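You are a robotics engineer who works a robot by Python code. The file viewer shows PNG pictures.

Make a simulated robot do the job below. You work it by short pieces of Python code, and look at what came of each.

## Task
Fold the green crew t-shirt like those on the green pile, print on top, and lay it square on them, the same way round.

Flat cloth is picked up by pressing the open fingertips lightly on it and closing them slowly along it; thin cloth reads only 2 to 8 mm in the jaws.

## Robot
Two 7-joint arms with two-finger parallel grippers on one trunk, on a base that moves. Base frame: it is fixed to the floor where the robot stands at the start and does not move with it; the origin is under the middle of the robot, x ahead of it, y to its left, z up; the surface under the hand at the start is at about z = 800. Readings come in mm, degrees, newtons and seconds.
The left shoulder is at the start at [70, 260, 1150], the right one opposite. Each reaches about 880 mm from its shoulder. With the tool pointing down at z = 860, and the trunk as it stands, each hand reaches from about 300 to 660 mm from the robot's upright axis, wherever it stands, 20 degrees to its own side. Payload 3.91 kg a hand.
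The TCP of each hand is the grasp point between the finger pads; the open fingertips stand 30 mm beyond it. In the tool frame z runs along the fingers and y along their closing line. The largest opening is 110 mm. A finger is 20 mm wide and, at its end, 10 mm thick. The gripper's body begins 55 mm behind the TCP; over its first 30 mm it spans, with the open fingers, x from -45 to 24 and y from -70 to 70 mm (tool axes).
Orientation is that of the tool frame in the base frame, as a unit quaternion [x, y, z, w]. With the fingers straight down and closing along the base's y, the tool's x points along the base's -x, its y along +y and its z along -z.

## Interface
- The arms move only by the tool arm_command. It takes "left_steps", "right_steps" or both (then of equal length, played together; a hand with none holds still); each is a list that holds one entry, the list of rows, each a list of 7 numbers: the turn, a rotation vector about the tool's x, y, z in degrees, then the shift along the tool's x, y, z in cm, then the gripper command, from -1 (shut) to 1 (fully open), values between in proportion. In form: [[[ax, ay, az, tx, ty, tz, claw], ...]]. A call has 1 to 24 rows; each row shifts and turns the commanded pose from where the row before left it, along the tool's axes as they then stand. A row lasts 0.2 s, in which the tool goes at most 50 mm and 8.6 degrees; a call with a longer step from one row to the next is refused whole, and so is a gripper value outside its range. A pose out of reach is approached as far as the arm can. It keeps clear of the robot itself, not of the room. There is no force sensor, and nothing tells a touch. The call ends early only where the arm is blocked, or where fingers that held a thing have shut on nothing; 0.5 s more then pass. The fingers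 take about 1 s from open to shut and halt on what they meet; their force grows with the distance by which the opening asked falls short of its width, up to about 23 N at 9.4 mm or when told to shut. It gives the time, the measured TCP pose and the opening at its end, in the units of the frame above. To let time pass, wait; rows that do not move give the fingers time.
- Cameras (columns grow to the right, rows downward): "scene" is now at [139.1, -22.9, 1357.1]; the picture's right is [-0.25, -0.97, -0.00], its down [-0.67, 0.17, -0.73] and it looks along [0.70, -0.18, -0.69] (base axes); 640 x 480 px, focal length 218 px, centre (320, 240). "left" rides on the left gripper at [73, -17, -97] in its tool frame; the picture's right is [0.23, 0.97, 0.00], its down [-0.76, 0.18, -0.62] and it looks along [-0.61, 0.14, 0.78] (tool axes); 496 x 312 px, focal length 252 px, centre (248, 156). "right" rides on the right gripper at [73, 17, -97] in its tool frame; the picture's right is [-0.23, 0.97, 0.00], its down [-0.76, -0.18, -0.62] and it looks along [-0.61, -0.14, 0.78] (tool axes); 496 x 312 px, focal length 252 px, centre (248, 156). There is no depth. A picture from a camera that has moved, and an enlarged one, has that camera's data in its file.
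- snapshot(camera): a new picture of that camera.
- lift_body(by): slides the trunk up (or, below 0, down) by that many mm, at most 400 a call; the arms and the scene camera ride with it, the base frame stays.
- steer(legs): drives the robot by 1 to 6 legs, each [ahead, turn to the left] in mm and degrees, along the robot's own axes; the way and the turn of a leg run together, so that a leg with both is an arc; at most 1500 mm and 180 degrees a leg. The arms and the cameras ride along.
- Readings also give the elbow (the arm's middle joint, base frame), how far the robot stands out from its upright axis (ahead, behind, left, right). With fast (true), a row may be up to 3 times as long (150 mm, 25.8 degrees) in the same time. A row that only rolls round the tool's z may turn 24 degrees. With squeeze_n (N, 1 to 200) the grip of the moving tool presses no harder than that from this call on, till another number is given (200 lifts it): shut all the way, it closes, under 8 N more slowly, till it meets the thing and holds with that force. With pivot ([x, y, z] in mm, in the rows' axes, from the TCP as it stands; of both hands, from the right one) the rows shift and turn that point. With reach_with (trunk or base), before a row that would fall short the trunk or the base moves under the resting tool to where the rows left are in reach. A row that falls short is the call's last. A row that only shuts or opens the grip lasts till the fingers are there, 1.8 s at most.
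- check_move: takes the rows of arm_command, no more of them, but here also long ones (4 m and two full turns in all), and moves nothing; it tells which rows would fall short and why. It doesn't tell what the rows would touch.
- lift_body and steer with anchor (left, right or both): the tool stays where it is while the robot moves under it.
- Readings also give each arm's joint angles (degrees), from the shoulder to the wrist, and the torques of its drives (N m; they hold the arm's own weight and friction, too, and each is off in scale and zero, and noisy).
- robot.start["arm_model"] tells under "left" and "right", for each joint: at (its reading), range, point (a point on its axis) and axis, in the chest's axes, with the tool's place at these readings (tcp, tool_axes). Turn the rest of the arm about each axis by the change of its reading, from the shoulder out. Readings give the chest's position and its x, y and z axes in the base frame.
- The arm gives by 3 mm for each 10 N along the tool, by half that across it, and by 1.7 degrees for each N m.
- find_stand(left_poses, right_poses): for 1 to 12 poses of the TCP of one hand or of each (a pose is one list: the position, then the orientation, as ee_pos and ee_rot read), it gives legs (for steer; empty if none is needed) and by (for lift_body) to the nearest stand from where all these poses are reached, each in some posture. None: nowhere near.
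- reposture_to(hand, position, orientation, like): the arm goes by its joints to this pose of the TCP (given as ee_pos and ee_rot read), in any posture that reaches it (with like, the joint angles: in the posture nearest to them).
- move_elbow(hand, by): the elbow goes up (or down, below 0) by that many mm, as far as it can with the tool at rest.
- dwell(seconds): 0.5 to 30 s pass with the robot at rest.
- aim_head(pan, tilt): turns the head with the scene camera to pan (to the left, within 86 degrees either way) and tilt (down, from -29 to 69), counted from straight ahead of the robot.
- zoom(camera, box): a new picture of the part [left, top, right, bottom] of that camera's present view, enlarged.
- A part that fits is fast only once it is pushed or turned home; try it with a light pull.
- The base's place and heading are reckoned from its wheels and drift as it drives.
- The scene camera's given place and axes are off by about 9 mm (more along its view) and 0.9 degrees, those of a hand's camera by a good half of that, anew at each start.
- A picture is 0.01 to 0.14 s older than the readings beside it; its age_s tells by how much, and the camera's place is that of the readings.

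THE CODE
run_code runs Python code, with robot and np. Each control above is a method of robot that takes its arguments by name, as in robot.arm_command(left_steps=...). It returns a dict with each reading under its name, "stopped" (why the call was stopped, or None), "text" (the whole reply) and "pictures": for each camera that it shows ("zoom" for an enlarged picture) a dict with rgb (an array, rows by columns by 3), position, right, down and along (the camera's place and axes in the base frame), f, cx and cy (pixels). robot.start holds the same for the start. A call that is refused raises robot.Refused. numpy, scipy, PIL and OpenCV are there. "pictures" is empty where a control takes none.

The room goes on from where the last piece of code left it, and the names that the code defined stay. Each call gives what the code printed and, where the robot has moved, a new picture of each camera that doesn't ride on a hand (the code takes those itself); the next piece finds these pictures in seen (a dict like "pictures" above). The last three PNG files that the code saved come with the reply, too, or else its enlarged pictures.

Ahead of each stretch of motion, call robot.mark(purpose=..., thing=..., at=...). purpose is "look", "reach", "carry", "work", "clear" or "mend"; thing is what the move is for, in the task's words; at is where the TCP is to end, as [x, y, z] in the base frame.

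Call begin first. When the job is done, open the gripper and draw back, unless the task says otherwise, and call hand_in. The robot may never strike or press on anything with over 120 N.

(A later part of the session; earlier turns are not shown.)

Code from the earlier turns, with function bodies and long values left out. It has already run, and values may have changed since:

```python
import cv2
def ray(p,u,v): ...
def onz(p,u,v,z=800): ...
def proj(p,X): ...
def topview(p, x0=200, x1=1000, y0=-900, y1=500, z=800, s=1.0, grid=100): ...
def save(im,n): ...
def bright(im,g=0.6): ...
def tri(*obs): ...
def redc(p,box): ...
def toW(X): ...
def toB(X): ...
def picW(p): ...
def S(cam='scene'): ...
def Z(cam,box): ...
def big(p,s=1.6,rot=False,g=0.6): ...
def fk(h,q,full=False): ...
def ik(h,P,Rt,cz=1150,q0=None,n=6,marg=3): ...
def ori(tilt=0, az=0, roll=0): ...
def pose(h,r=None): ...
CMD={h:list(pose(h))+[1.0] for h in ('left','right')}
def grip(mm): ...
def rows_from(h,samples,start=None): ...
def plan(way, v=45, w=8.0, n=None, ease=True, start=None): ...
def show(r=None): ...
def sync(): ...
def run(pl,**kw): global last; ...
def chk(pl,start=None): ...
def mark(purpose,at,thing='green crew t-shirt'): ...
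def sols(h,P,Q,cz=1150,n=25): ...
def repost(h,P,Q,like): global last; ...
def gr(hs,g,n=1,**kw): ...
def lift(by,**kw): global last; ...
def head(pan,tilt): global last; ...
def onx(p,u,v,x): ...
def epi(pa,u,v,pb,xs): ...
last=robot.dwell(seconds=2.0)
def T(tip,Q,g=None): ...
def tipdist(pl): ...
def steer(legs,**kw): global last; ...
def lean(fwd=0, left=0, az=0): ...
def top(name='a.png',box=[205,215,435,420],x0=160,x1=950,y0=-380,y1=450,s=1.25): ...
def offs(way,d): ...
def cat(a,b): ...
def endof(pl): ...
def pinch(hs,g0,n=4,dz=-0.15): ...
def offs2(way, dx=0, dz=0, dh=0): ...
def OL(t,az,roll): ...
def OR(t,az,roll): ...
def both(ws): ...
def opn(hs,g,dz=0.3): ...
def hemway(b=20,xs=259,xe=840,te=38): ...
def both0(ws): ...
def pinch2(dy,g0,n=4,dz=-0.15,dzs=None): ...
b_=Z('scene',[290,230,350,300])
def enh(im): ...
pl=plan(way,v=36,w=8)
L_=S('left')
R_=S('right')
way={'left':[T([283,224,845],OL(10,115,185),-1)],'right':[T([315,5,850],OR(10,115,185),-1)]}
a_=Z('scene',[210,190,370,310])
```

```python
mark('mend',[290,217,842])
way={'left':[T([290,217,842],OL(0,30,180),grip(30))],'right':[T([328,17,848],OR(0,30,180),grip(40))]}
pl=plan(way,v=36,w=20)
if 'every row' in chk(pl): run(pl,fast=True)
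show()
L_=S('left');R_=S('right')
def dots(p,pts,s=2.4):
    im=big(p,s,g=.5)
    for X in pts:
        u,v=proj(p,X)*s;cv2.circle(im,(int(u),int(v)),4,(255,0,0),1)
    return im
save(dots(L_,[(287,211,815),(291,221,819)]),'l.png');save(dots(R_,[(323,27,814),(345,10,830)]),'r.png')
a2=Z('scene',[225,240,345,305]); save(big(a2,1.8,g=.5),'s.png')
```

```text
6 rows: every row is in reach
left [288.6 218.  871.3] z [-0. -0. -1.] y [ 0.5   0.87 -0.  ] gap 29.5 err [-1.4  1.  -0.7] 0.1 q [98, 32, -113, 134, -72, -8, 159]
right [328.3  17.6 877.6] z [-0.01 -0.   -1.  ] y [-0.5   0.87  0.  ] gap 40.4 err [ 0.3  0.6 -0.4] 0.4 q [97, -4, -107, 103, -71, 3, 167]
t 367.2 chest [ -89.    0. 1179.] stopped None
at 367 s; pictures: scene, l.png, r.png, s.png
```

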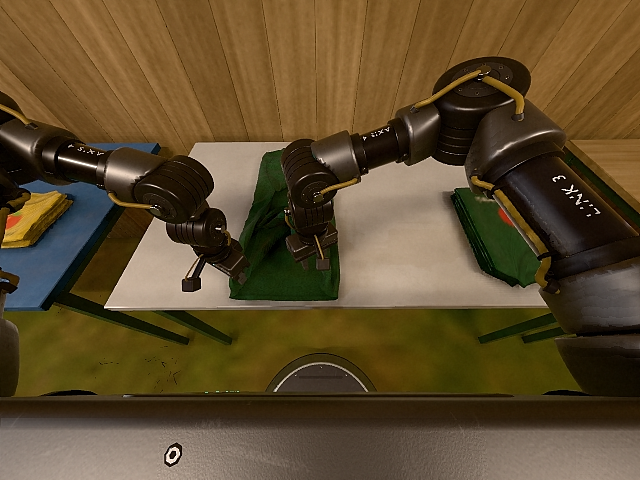

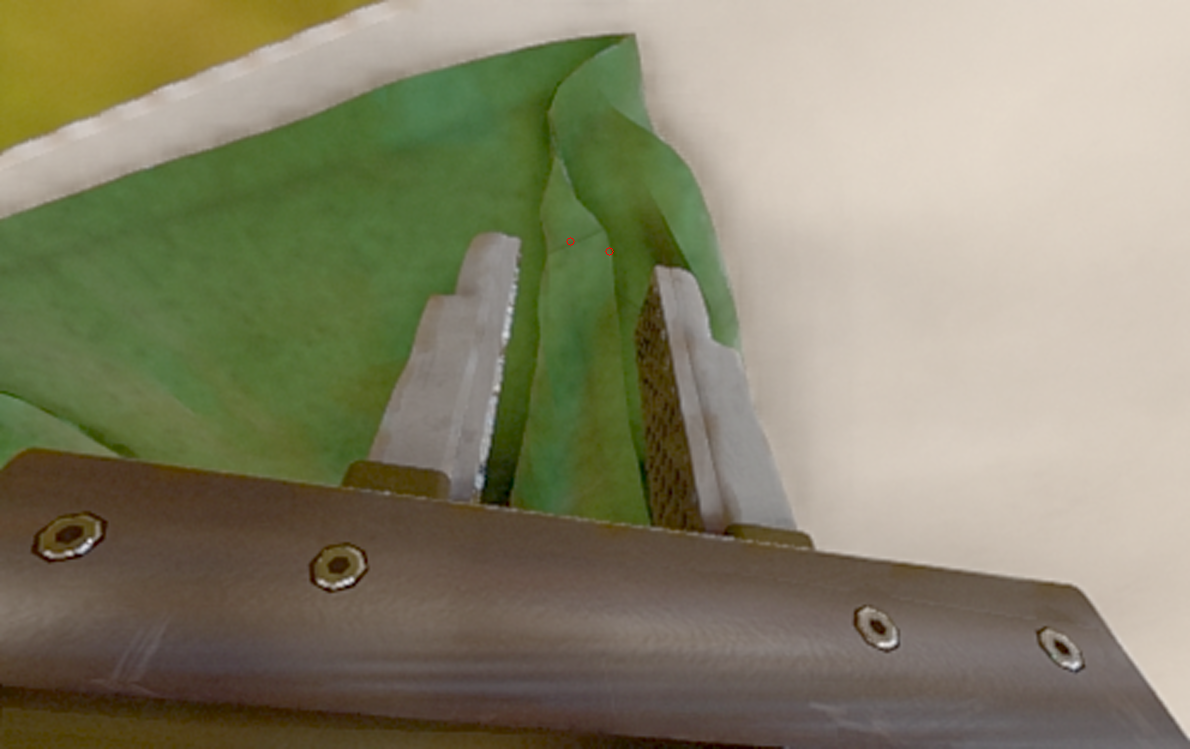

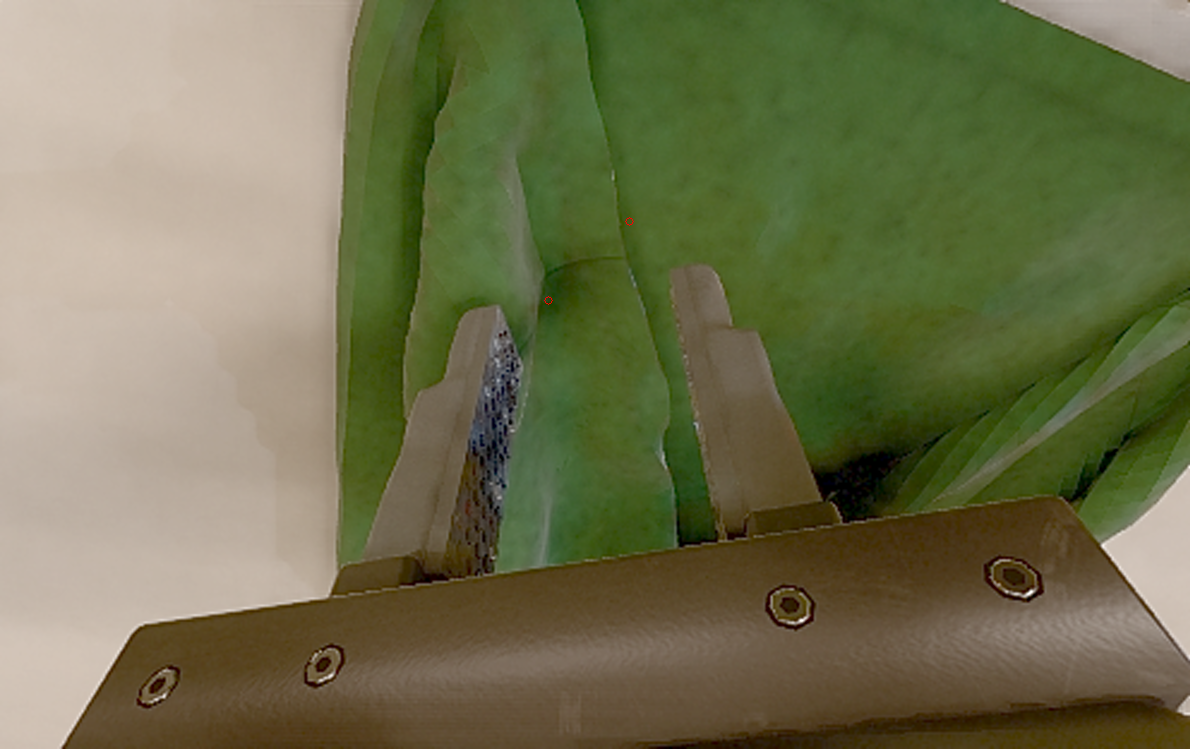

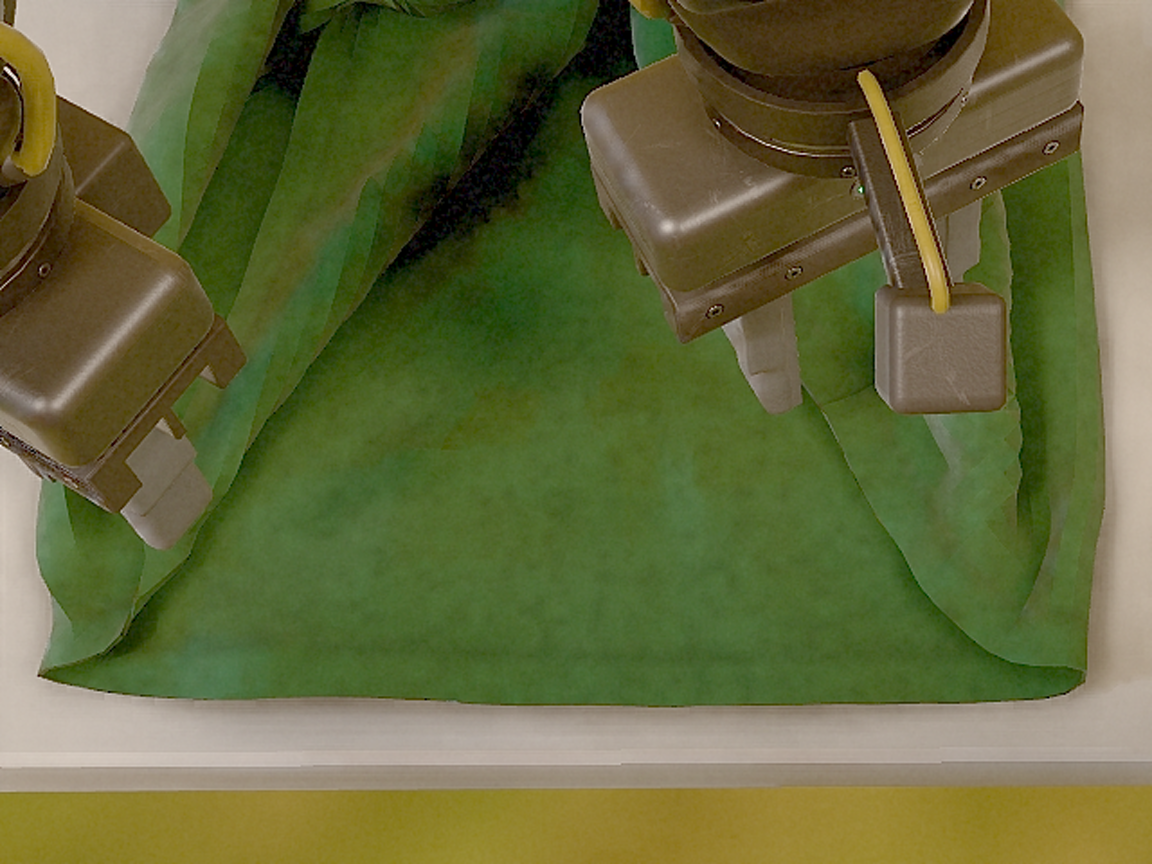

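```python
mark('mend',[290,214,804])
way={'left':[T([290,213.5,803.8],OL(0,30,180),grip(30))],'right':[T([332,20,803.5],OR(0,30,180),grip(40))]}
run(plan(way,v=20))
save(np.vstack([big(S('left'),1.8),big(S('right'),1.8)]),'l0.png')
pl={}
for h,g0 in (('left',30),('right',40)):
    P,Q,_=CMD[h];pl[h]=[(P,Q,grip(g)) for g in np.linspace(g0,0,5)[1:]]+[(P+[0,0,.2*k],Q,-1.) for k in (1,2,3)]
run(pl);show()
if min(last['left_finger_gap'],last['right_finger_gap'])>0.5:
    way={'left':[T([281,226,840],OL(5,45,180),-1)],'right':[T([318,0,845],OR(5,45,180),-1)]}
    run(plan(way,v=20));show()
save(np.vstack([big(S('left'),1.8),big(S('right'),1.8)]),'l.png')
a_=Z('scene',[210,190,370,310]); save(big(a_,1.6,g=.5),'s.png')
```

```text
left [289.2 214.8 833.5] z [ 0. -0. -1.] y [ 0.5   0.86 -0.  ] gap 2.5 err [-0.8  1.3 -0.9] 0.3 q [93, 31, -114, 131, -70, -13, 156]
right [332.8  19.7 834. ] z [ 0.  0. -1.] y [-0.5   0.87  0.  ] gap 3.8 err [ 0.8 -0.3 -0.1] 0.0 q [93, -5, -112, 99, -68, 0, 164]
t 381.2 chest [ -89.    0. 1178.] stopped None
left [278.4 229.1 868.8] z [ 0.06 -0.06 -1.  ] y [ 0.71  0.71 -0.  ] gap 2.5 err [-0.8  1.3 -1.1] 0.2 q [97, 37, -112, 139, -71, -14, 144]
right [316.1  -2.2 874.9] z [ 0.06  0.06 -1.  ] y [-0.71  0.71  0.  ] gap 3.8 err [-0.  -0.3  0. ] 0.2 q [98, 0, -109, 113, -67, -4, 157]
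t 382.4 chest [ -89.    0. 1179.] stopped None
at 383 s; pictures: scene, l0.png, l.png, s.png
```

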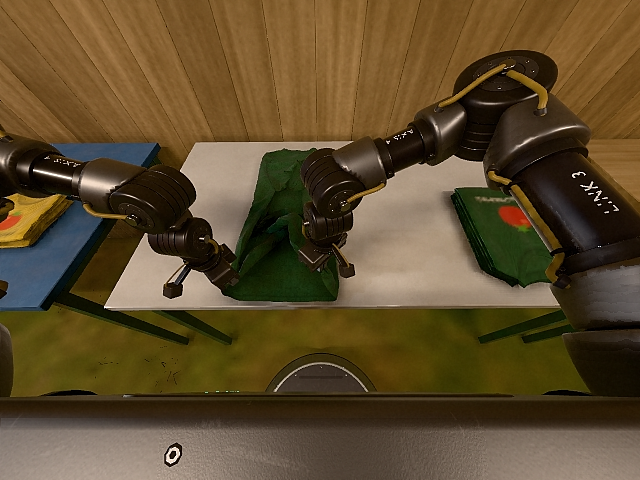

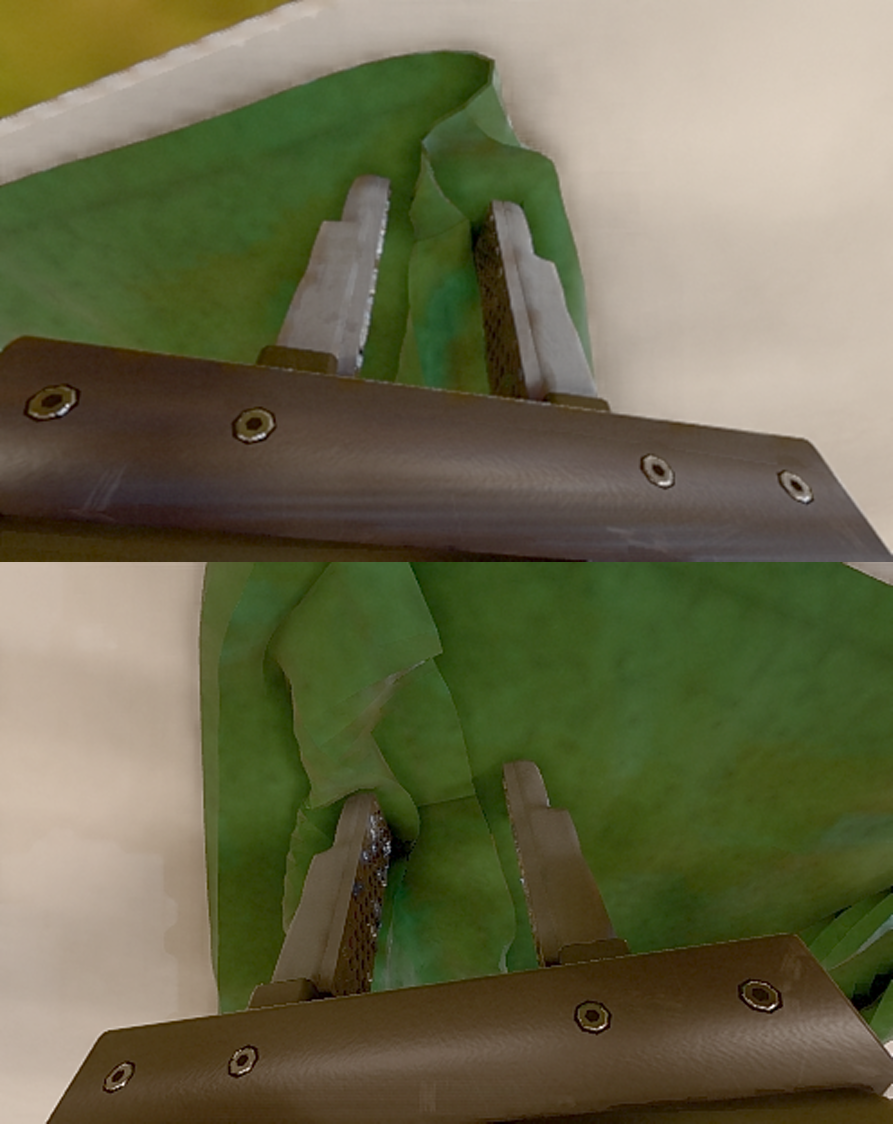

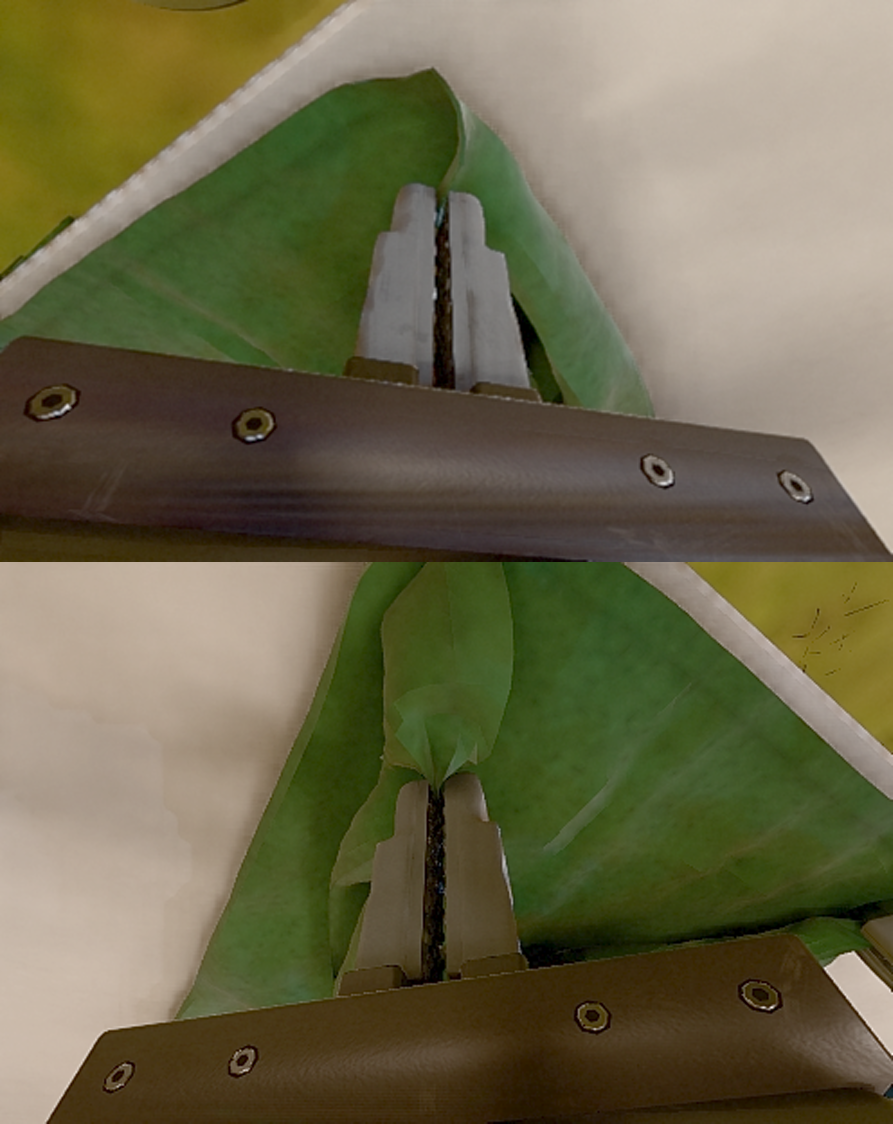

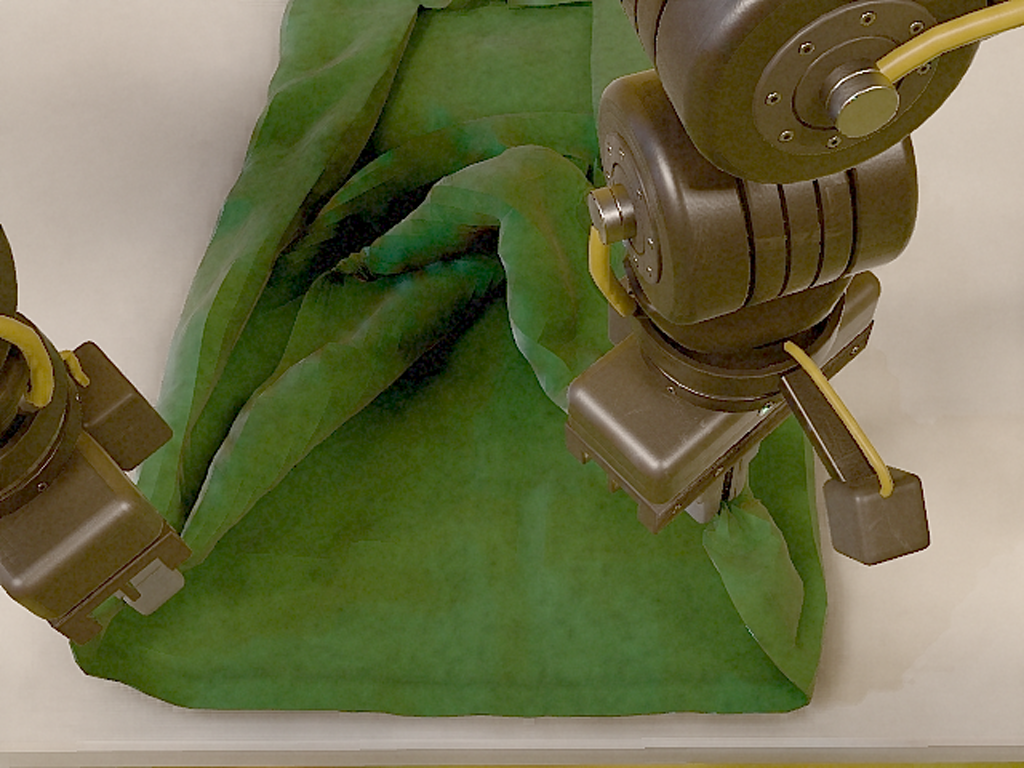

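```python
show()
print({h:(CMD[h][0]+CMD[h][1].apply([0,0,30])).round() for h in CMD})
mark('mend',[262,295,840])
way={'left':[T([268,258,852],OL(12,65,180),-1),T([262,295,842],OL(20,80,180),-1)],'right':[T([290,-55,872],OR(12,65,180),-1),T([272,-118,858],OR(20,80,180),-1)]}
pl=plan(way,v=22,w=8)
if 'every row' in chk(pl): run(pl)
show()
p=top('t.png',box=[195,135,415,320],y1=500,y0=-300)
a_=Z('scene',[190,140,430,320]); save(big(a_,1.6,g=.5),'s.png')
```

```text
left [278.4 229.1 868.8] z [ 0.06 -0.06 -1.  ] y [ 0.71  0.71 -0.  ] gap 2.5 err [-0.8  1.3 -1.1] 0.2 q [97, 37, -112, 139, -71, -14, 144]
right [316.1  -2.2 874.9] z [ 0.06  0.06 -1.  ] y [-0.71  0.71  0.  ] gap 3.8 err [-0.  -0.3  0. ] 0.2 q [98, 0, -109, 113, -67, -4, 157]
t 382.4 chest [ -89.    0. 1179.] stopped None
{'left': array([281., 226., 840.]), 'right': array([318.,  -0., 845.])}
8 rows: every row is in reach
left [259.3 305.9 869.8] z [ 0.06 -0.34 -0.94] y [0.98 0.18 0.  ] gap 2.5 err [-0.9  0.8 -0.4] 0.2 q [92, 68, -109, 138, -58, -7, 74]
right [ 270.8 -127.7  885.9] z [ 0.06  0.34 -0.94] y [-0.98  0.17  0.  ] gap 3.8 err [ 0.6  0.5 -0.3] 0.1 q [95, 32, -109, 139, -57, -18, 111]
t 384.9 chest [ -89.    0. 1179.] stopped None
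at 385 s; pictures: scene, t.png, s.png
```

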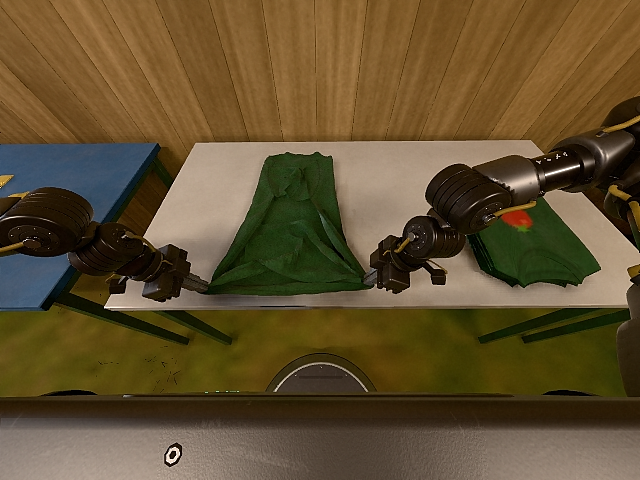

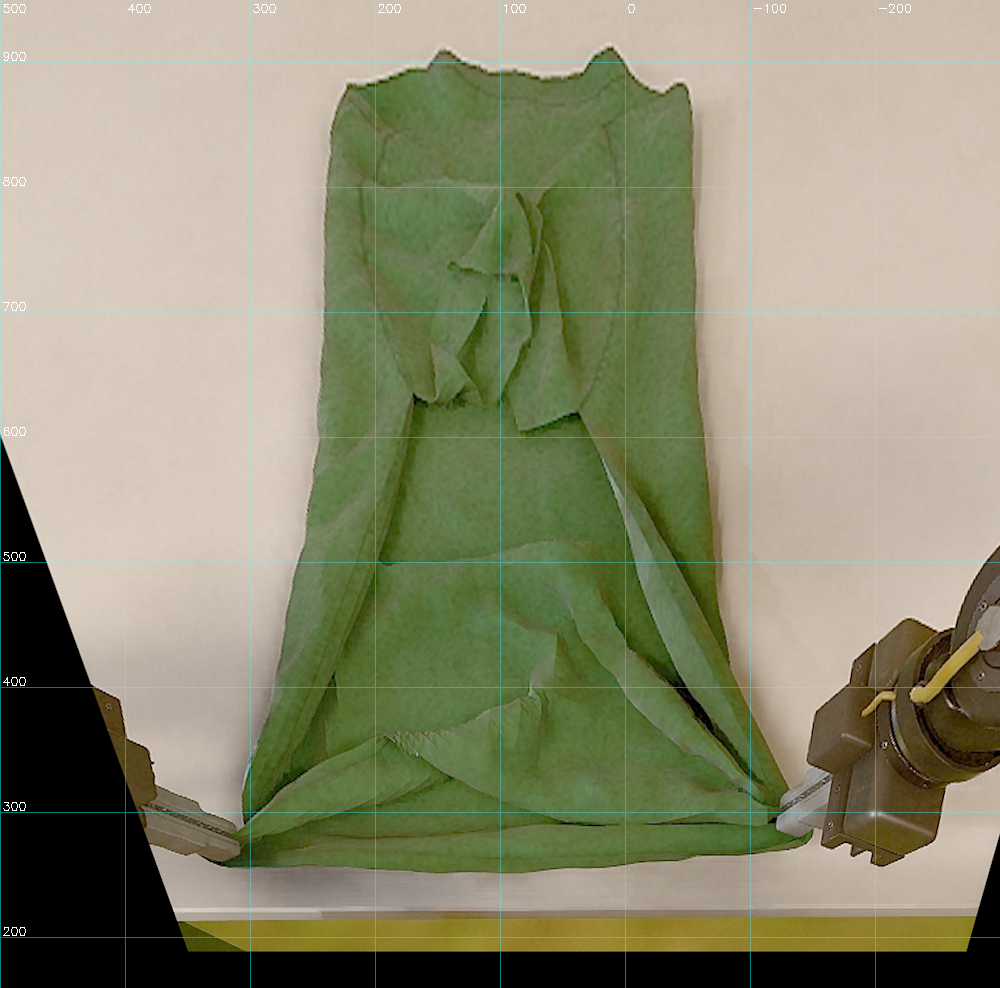

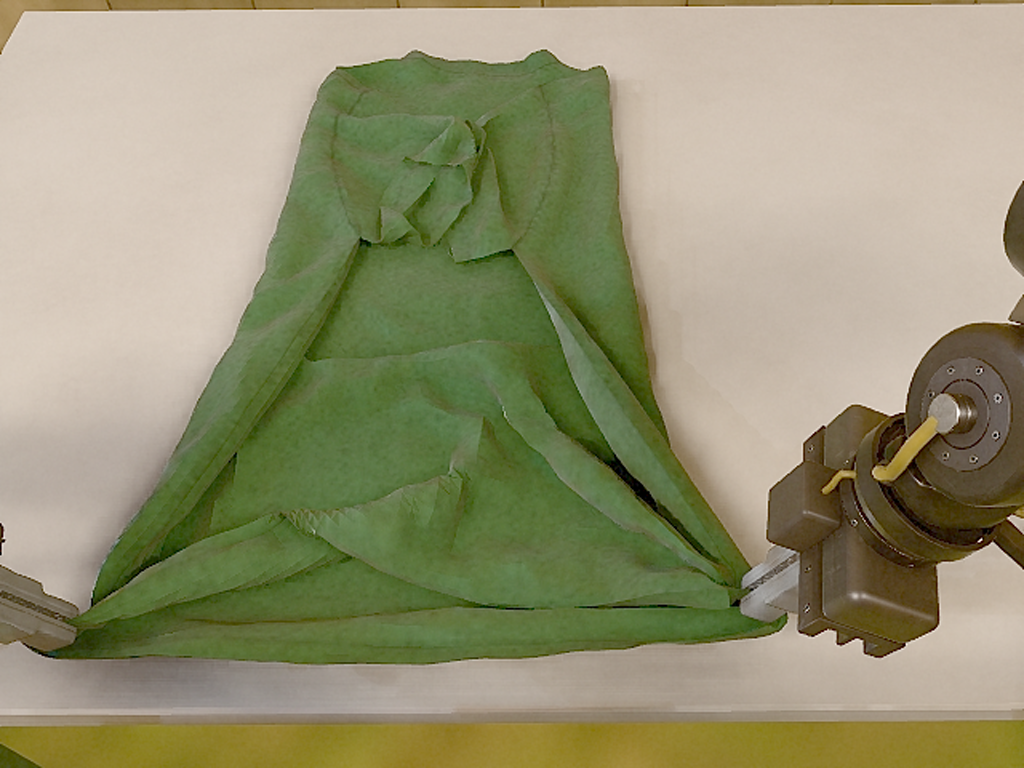

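```python
a_=Z('scene',[200,235,300,305]); save(big(a_,1.8,g=.5),'s.png')
b_=Z('scene',[280,225,380,300]); save(big(b_,1.8,g=.5),'t.png')
save(np.vstack([big(S('left'),2),big(S('right'),2)]),'l.png')
```

```text
at 385 s; pictures: s.png, t.png, l.png
```

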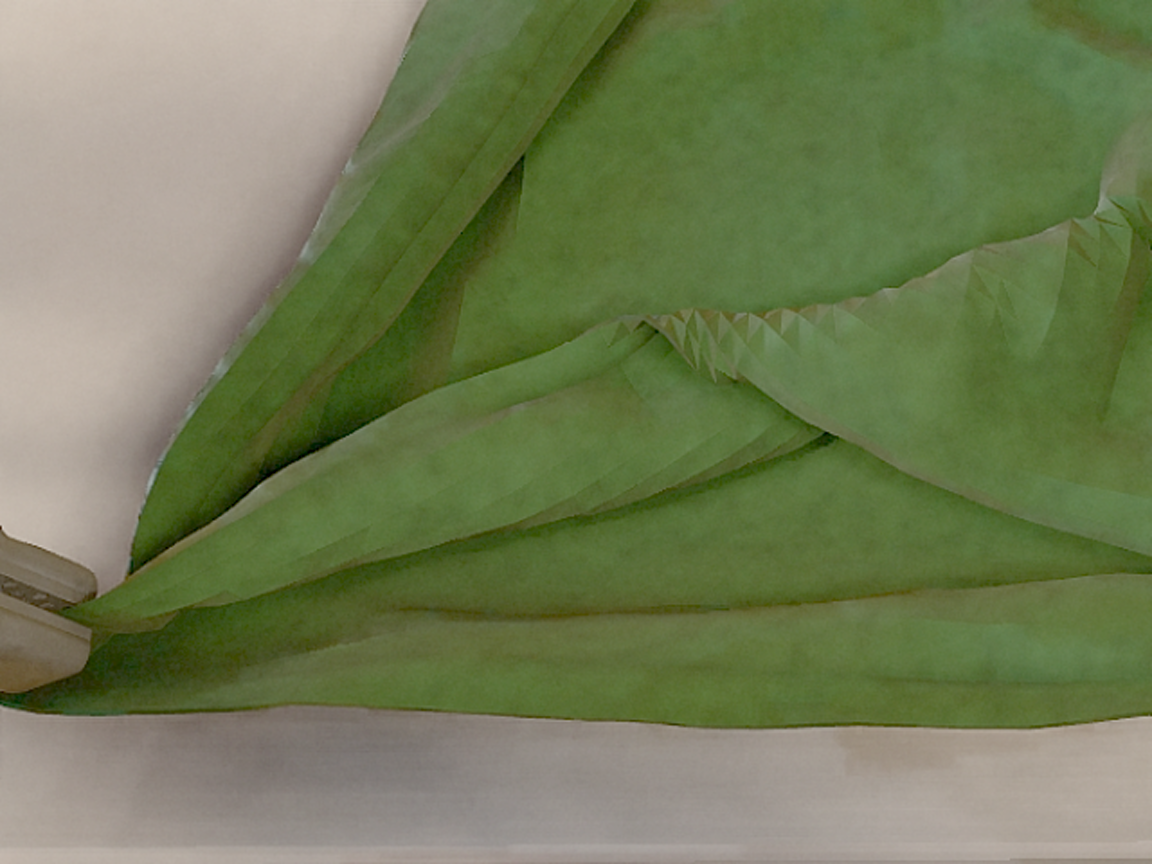

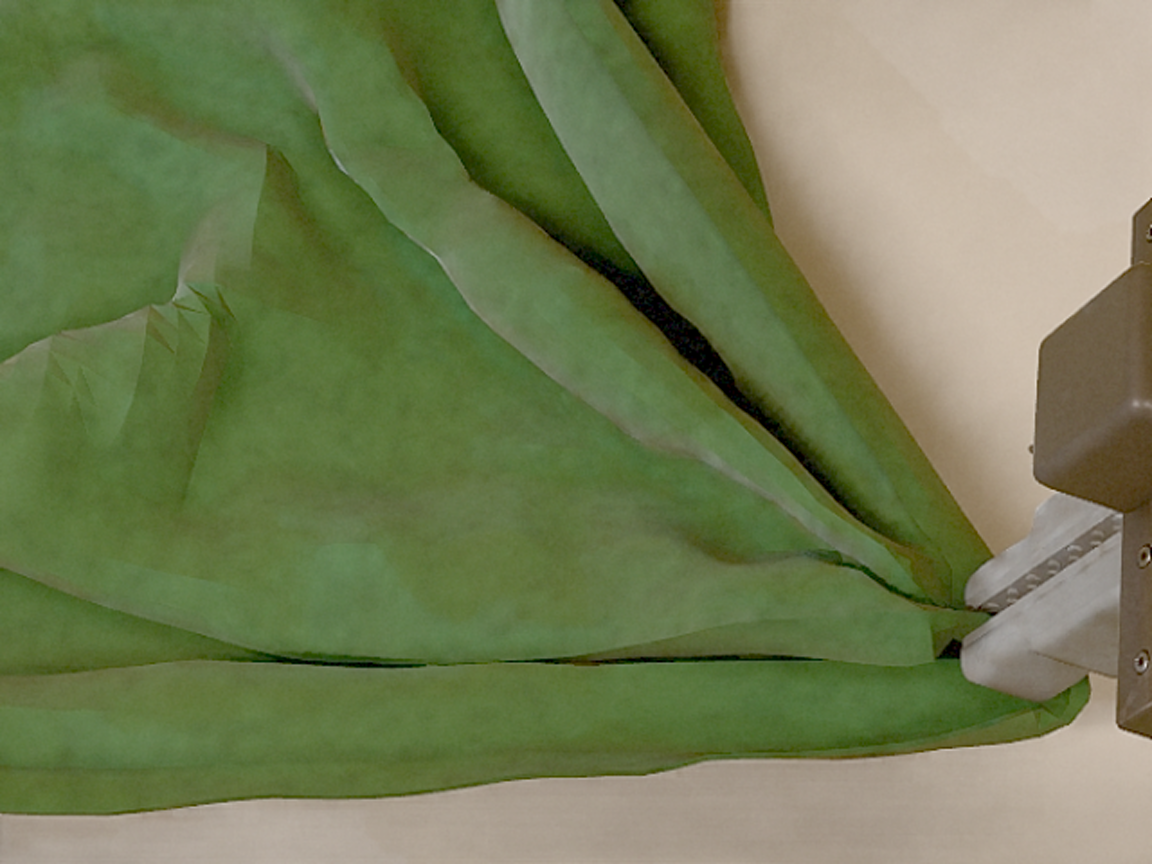

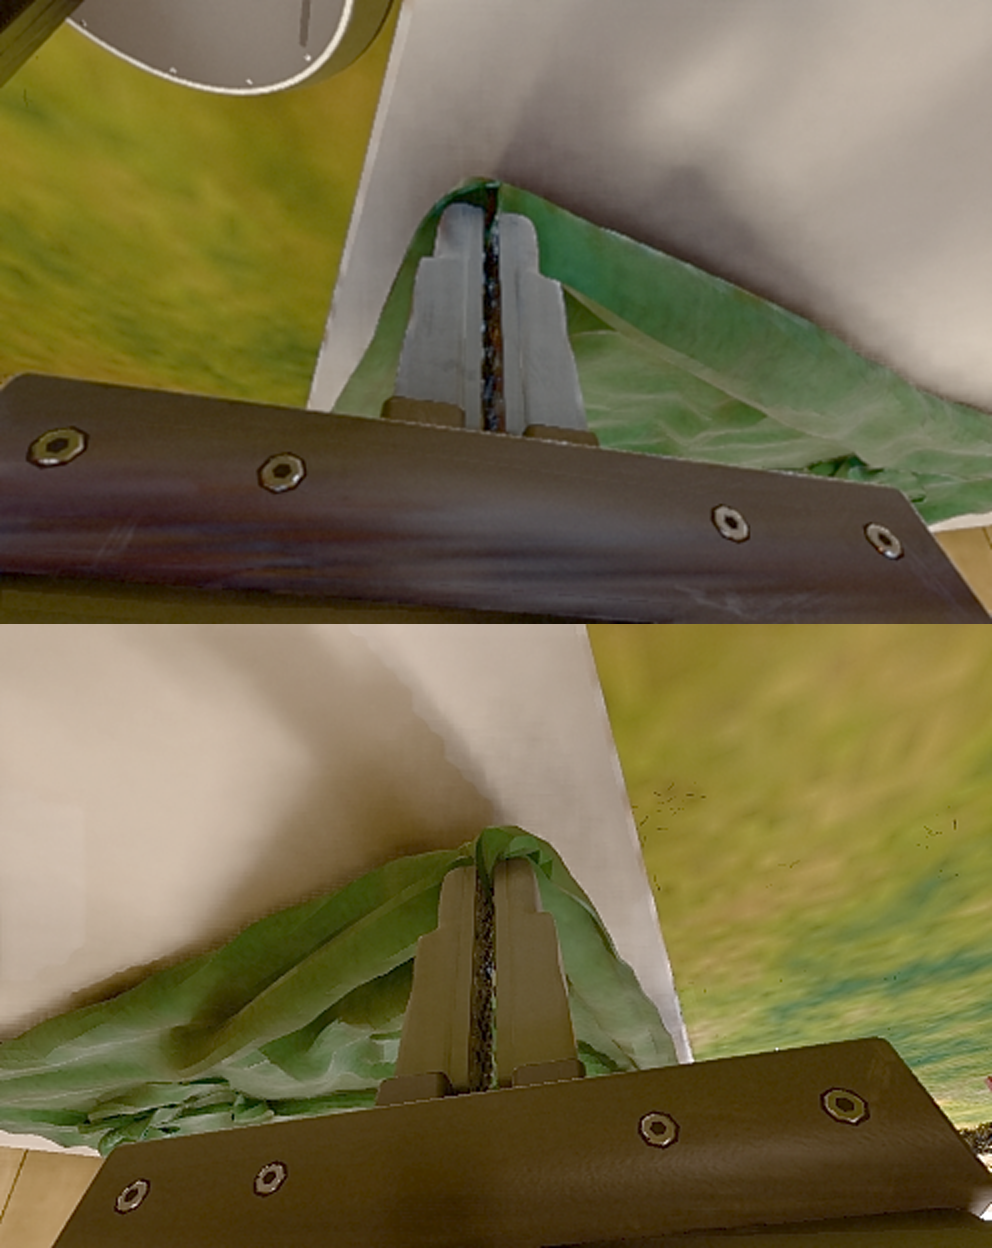

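```python
mark('mend',[256,318,838])
way={'left':[T([256,318,838],OL(38,88,180),-1)],'right':[T([262,-139,845],OR(38,88,180),-1)]}
pl=plan(way,v=12,w=6)
if 'every row' in chk(pl): run(pl)
show()
p=top('t.png',box=[185,135,415,320],y1=500,y0=-300)
a_=Z('scene',[185,200,395,330]); save(big(a_,1.9,g=.5),'s.png')
save(np.vstack([big(S('left'),1.6),big(S('right'),1.6)]),'l.png')
```

```text
5 rows: every row is in reach
left [255.2 337.1 861.3] z [ 0.02 -0.61 -0.79] y [1.   0.03 0.  ] gap 2.5 err [-0.1  0.7 -0.3] 0.2 q [85, 81, -109, 126, -44, 13, 44]
right [ 262.  -156.6  868.2] z [ 0.02  0.61 -0.79] y [-1.    0.03  0.  ] gap 3.8 err [ 0.7  0.9 -0.4] 0.2 q [80, 54, -104, 136, -40, -12, 72]
t 386.9 chest [ -89.    0. 1179.] stopped None
at 388 s; pictures: scene, t.png, s.png, l.png
```

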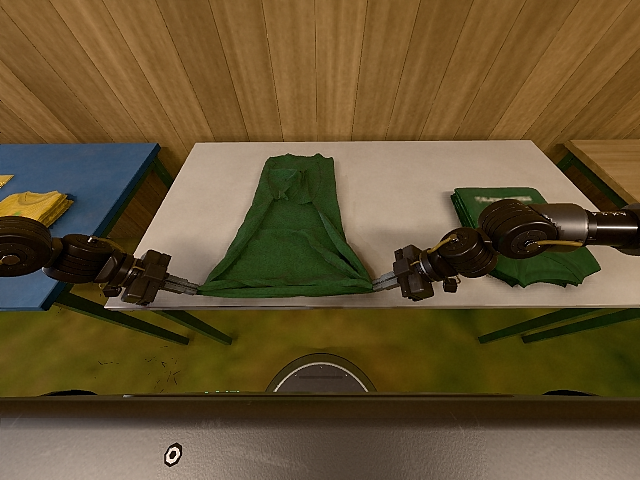

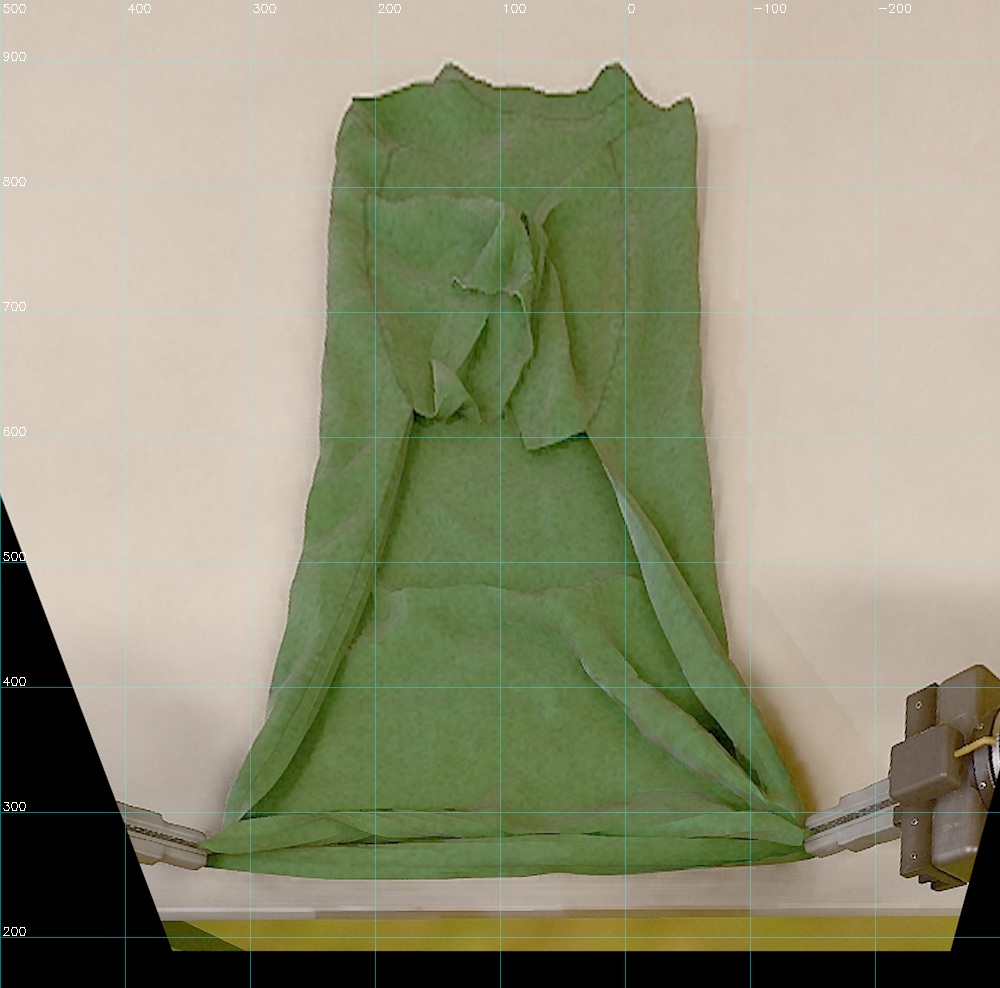

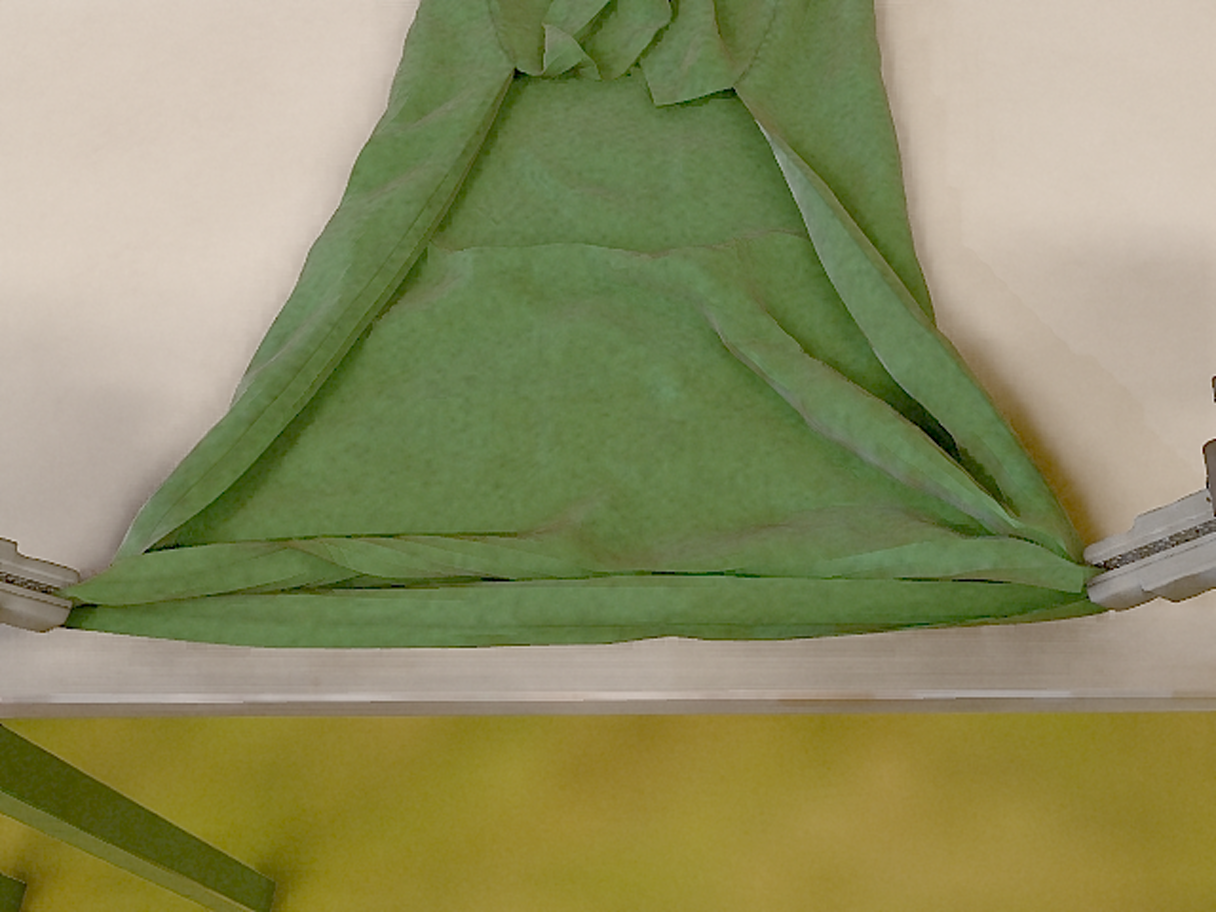

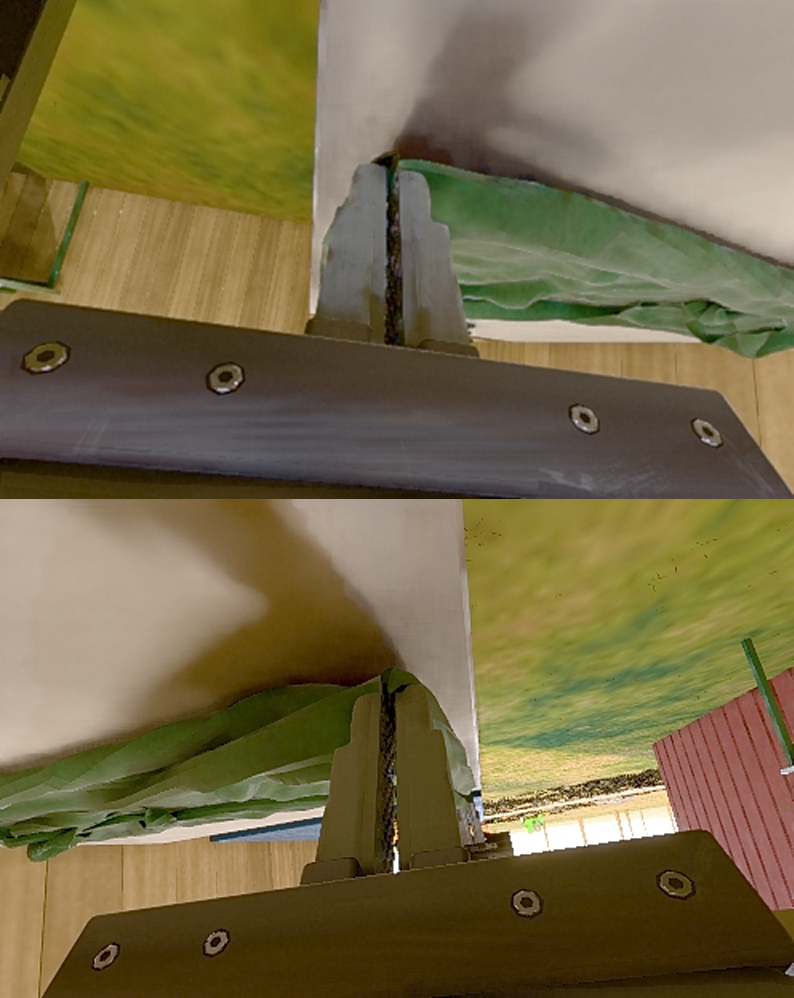

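```python
mark('work',[243,152,820])
way={'left':[T([253,288,876],OL(32,88,180),-1),T([248,236,893],OL(24,88,180),-1),T([245,185,873],OL(16,88,180),-1)],
     'right':[T([259,-110,880],OR(32,88,180),-1),T([255,-56,896],OR(24,88,180),-1),T([252,-6,876],OR(16,88,180),-1)]}
pl=plan(way,v=20,w=6)
if 'every row' in chk(pl): run(pl)
show()
p=top('t.png',box=[185,135,415,320],y1=500,y0=-300)
a_=Z('scene',[200,210,380,330]); save(big(a_,1.7,g=.5),'s.png')
save(np.vstack([big(S('left'),1.6),big(S('right'),1.6)]),'l.png')
```

```text
10 rows: left hand would fall short: row 8 (row 8: joint 3, 4 at its end (1 is at the shoulder); short by 18.0 mm and 3.0 degrees; the last pose is in reach with the trunk moved by 50.0 mm; with reach_with the robot looks for a place from which the rows are in reach)
left [255.2 337.1 861.3] z [ 0.02 -0.61 -0.79] y [1.   0.03 0.  ] gap 2.5 err [-0.1  0.7 -0.3] 0.2 q [85, 81, -109, 126, -44, 13, 44]
right [ 262.  -156.6  868.2] z [ 0.02  0.61 -0.79] y [-1.    0.03  0.  ] gap 3.8 err [ 0.7  0.9 -0.4] 0.2 q [80, 54, -104, 136, -40, -12, 72]
t 386.9 chest [ -89.    0. 1179.] stopped None
at 388 s; pictures: scene, t.png, s.png, l.png
```

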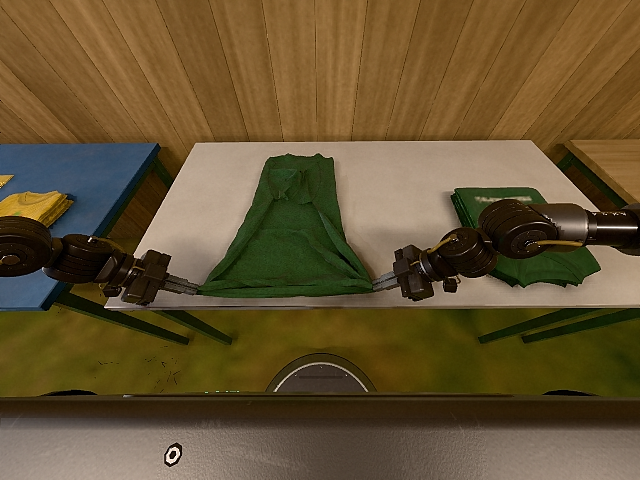

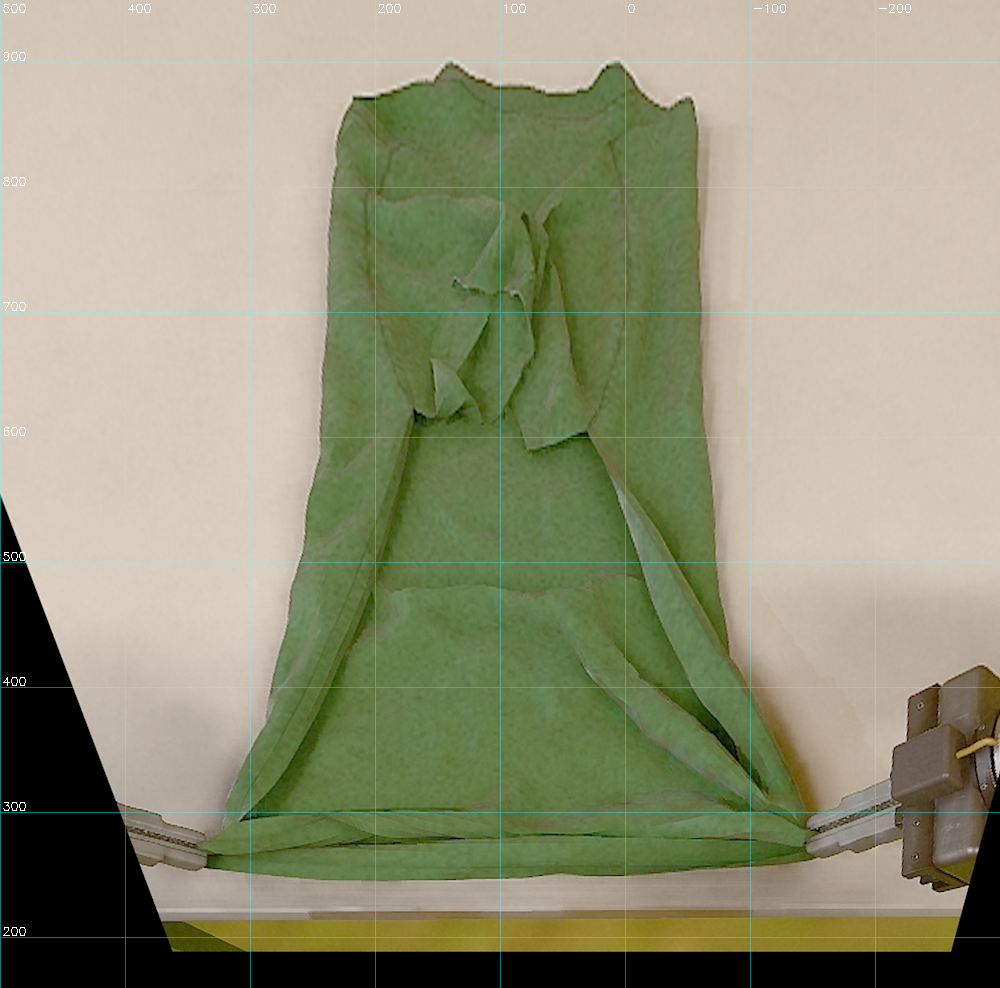

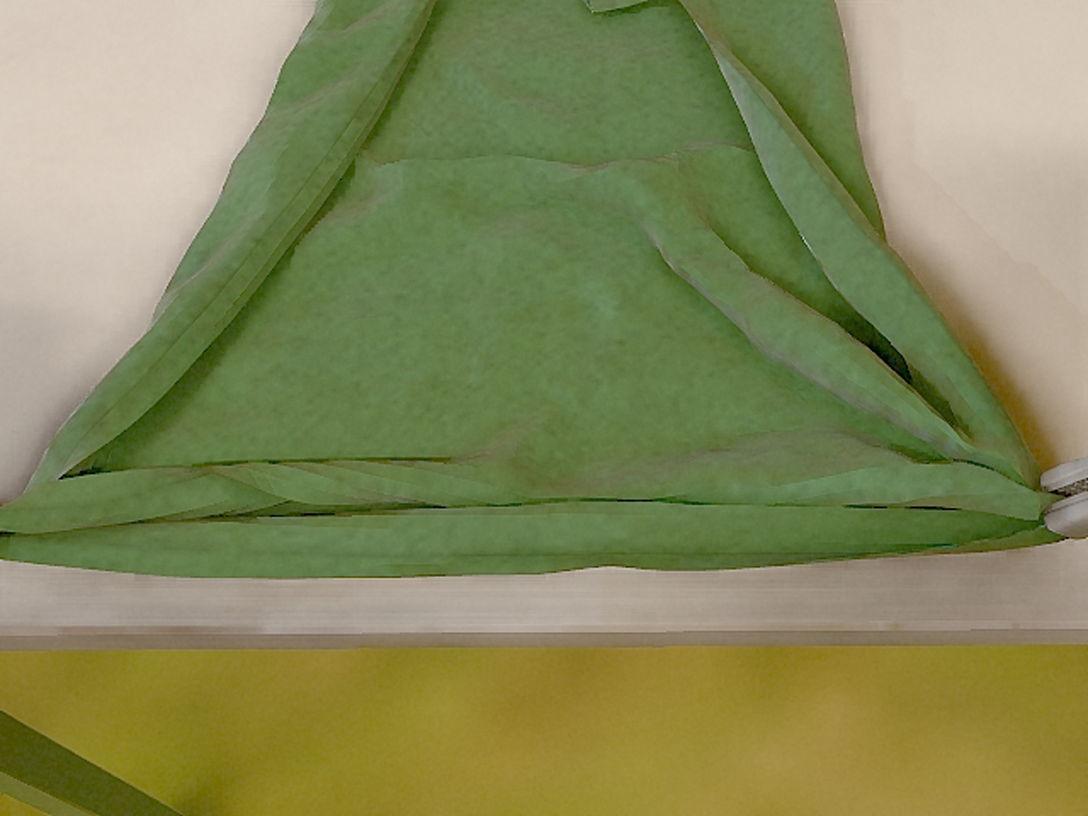

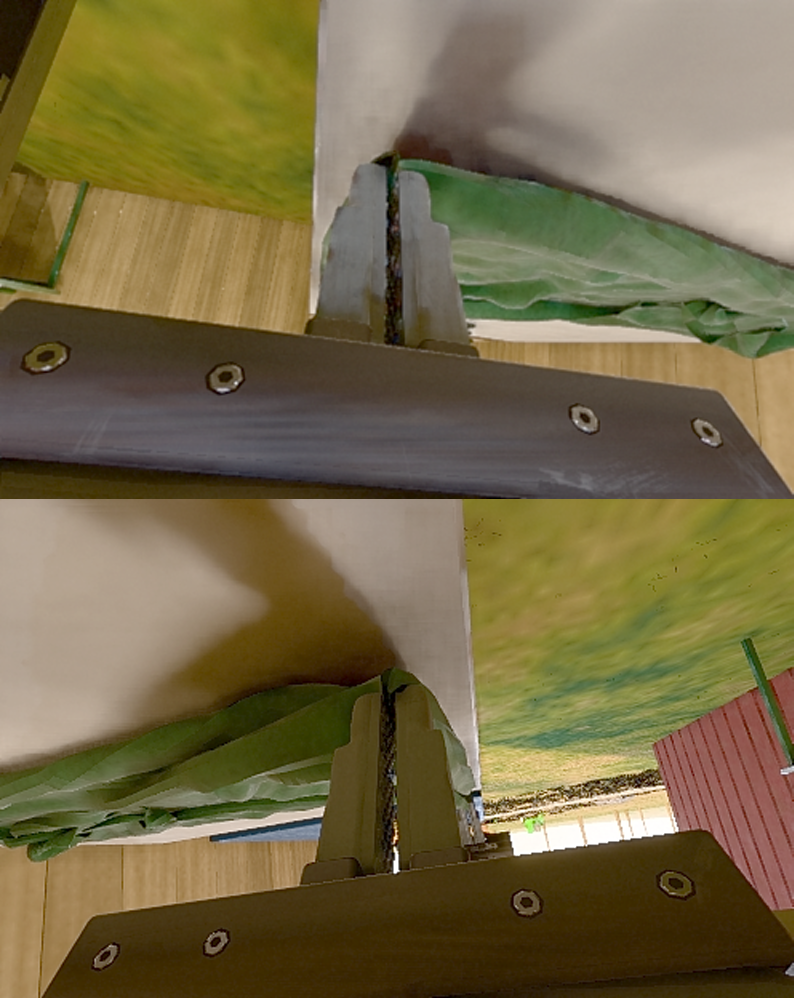

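```python
mark('work',[245,185,873])
steer([[-60,0]],anchor='both')
for h in CMD: CMD[h][2]=-1.0
way={'left':[T([251,290,872],OL(32,88,180),-1),T([245,236,891],OL(24,86,180),-1),T([242,185,872],OL(16,84,180),-1)],
     'right':[T([257,-112,876],OR(32,88,180),-1),T([251,-56,894],OR(24,86,180),-1),T([248,-6,875],OR(16,84,180),-1)]}
pl=plan(way,v=20,w=6)
if 'every row' in chk(pl): run(pl)
show()
p=top('t.png',box=[190,125,410,300],y1=500,y0=-300)
a_=Z('scene',[205,190,375,305]); save(big(a_,1.7,g=.5),'s.png')
save(np.vstack([big(S('left'),1.6),big(S('right'),1.6)]),'l.png')
```

```text
left [255.7 336.8 860.7] z [ 0.02 -0.61 -0.79] y [1.   0.03 0.  ] gap 2.5 err [0. 0. 0.] 0.0 q [87, 73, -109, 116, -44, 18, 44]
right [ 263.3 -156.8  867.8] z [ 0.02  0.61 -0.79] y [-1.    0.03  0.  ] gap 3.8 err [0. 0. 0.] 0.0 q [82, 51, -102, 125, -41, -3, 69]
t 389.6 chest [-148.    0. 1180.] stopped None
10 rows: every row is in reach
left [240.6 193.5 901.4] z [ 0.03 -0.27 -0.96] y [0.99 0.11 0.  ] gap 2.5 err [-0.6  0.3  0.6] 0.3 q [97, 43, -106, 135, -63, -6, 96]
right [246.2 -13.4 904.6] z [ 0.03  0.27 -0.96] y [-0.99  0.1  -0.  ] gap 3.8 err [-0.9  0.8  0.8] 0.1 q [97, 12, -103, 122, -62, -7, 115]
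t 392.3 chest [-149.    0. 1176.] stopped None
at 392 s; pictures: scene, t.png, s.png, l.png
```

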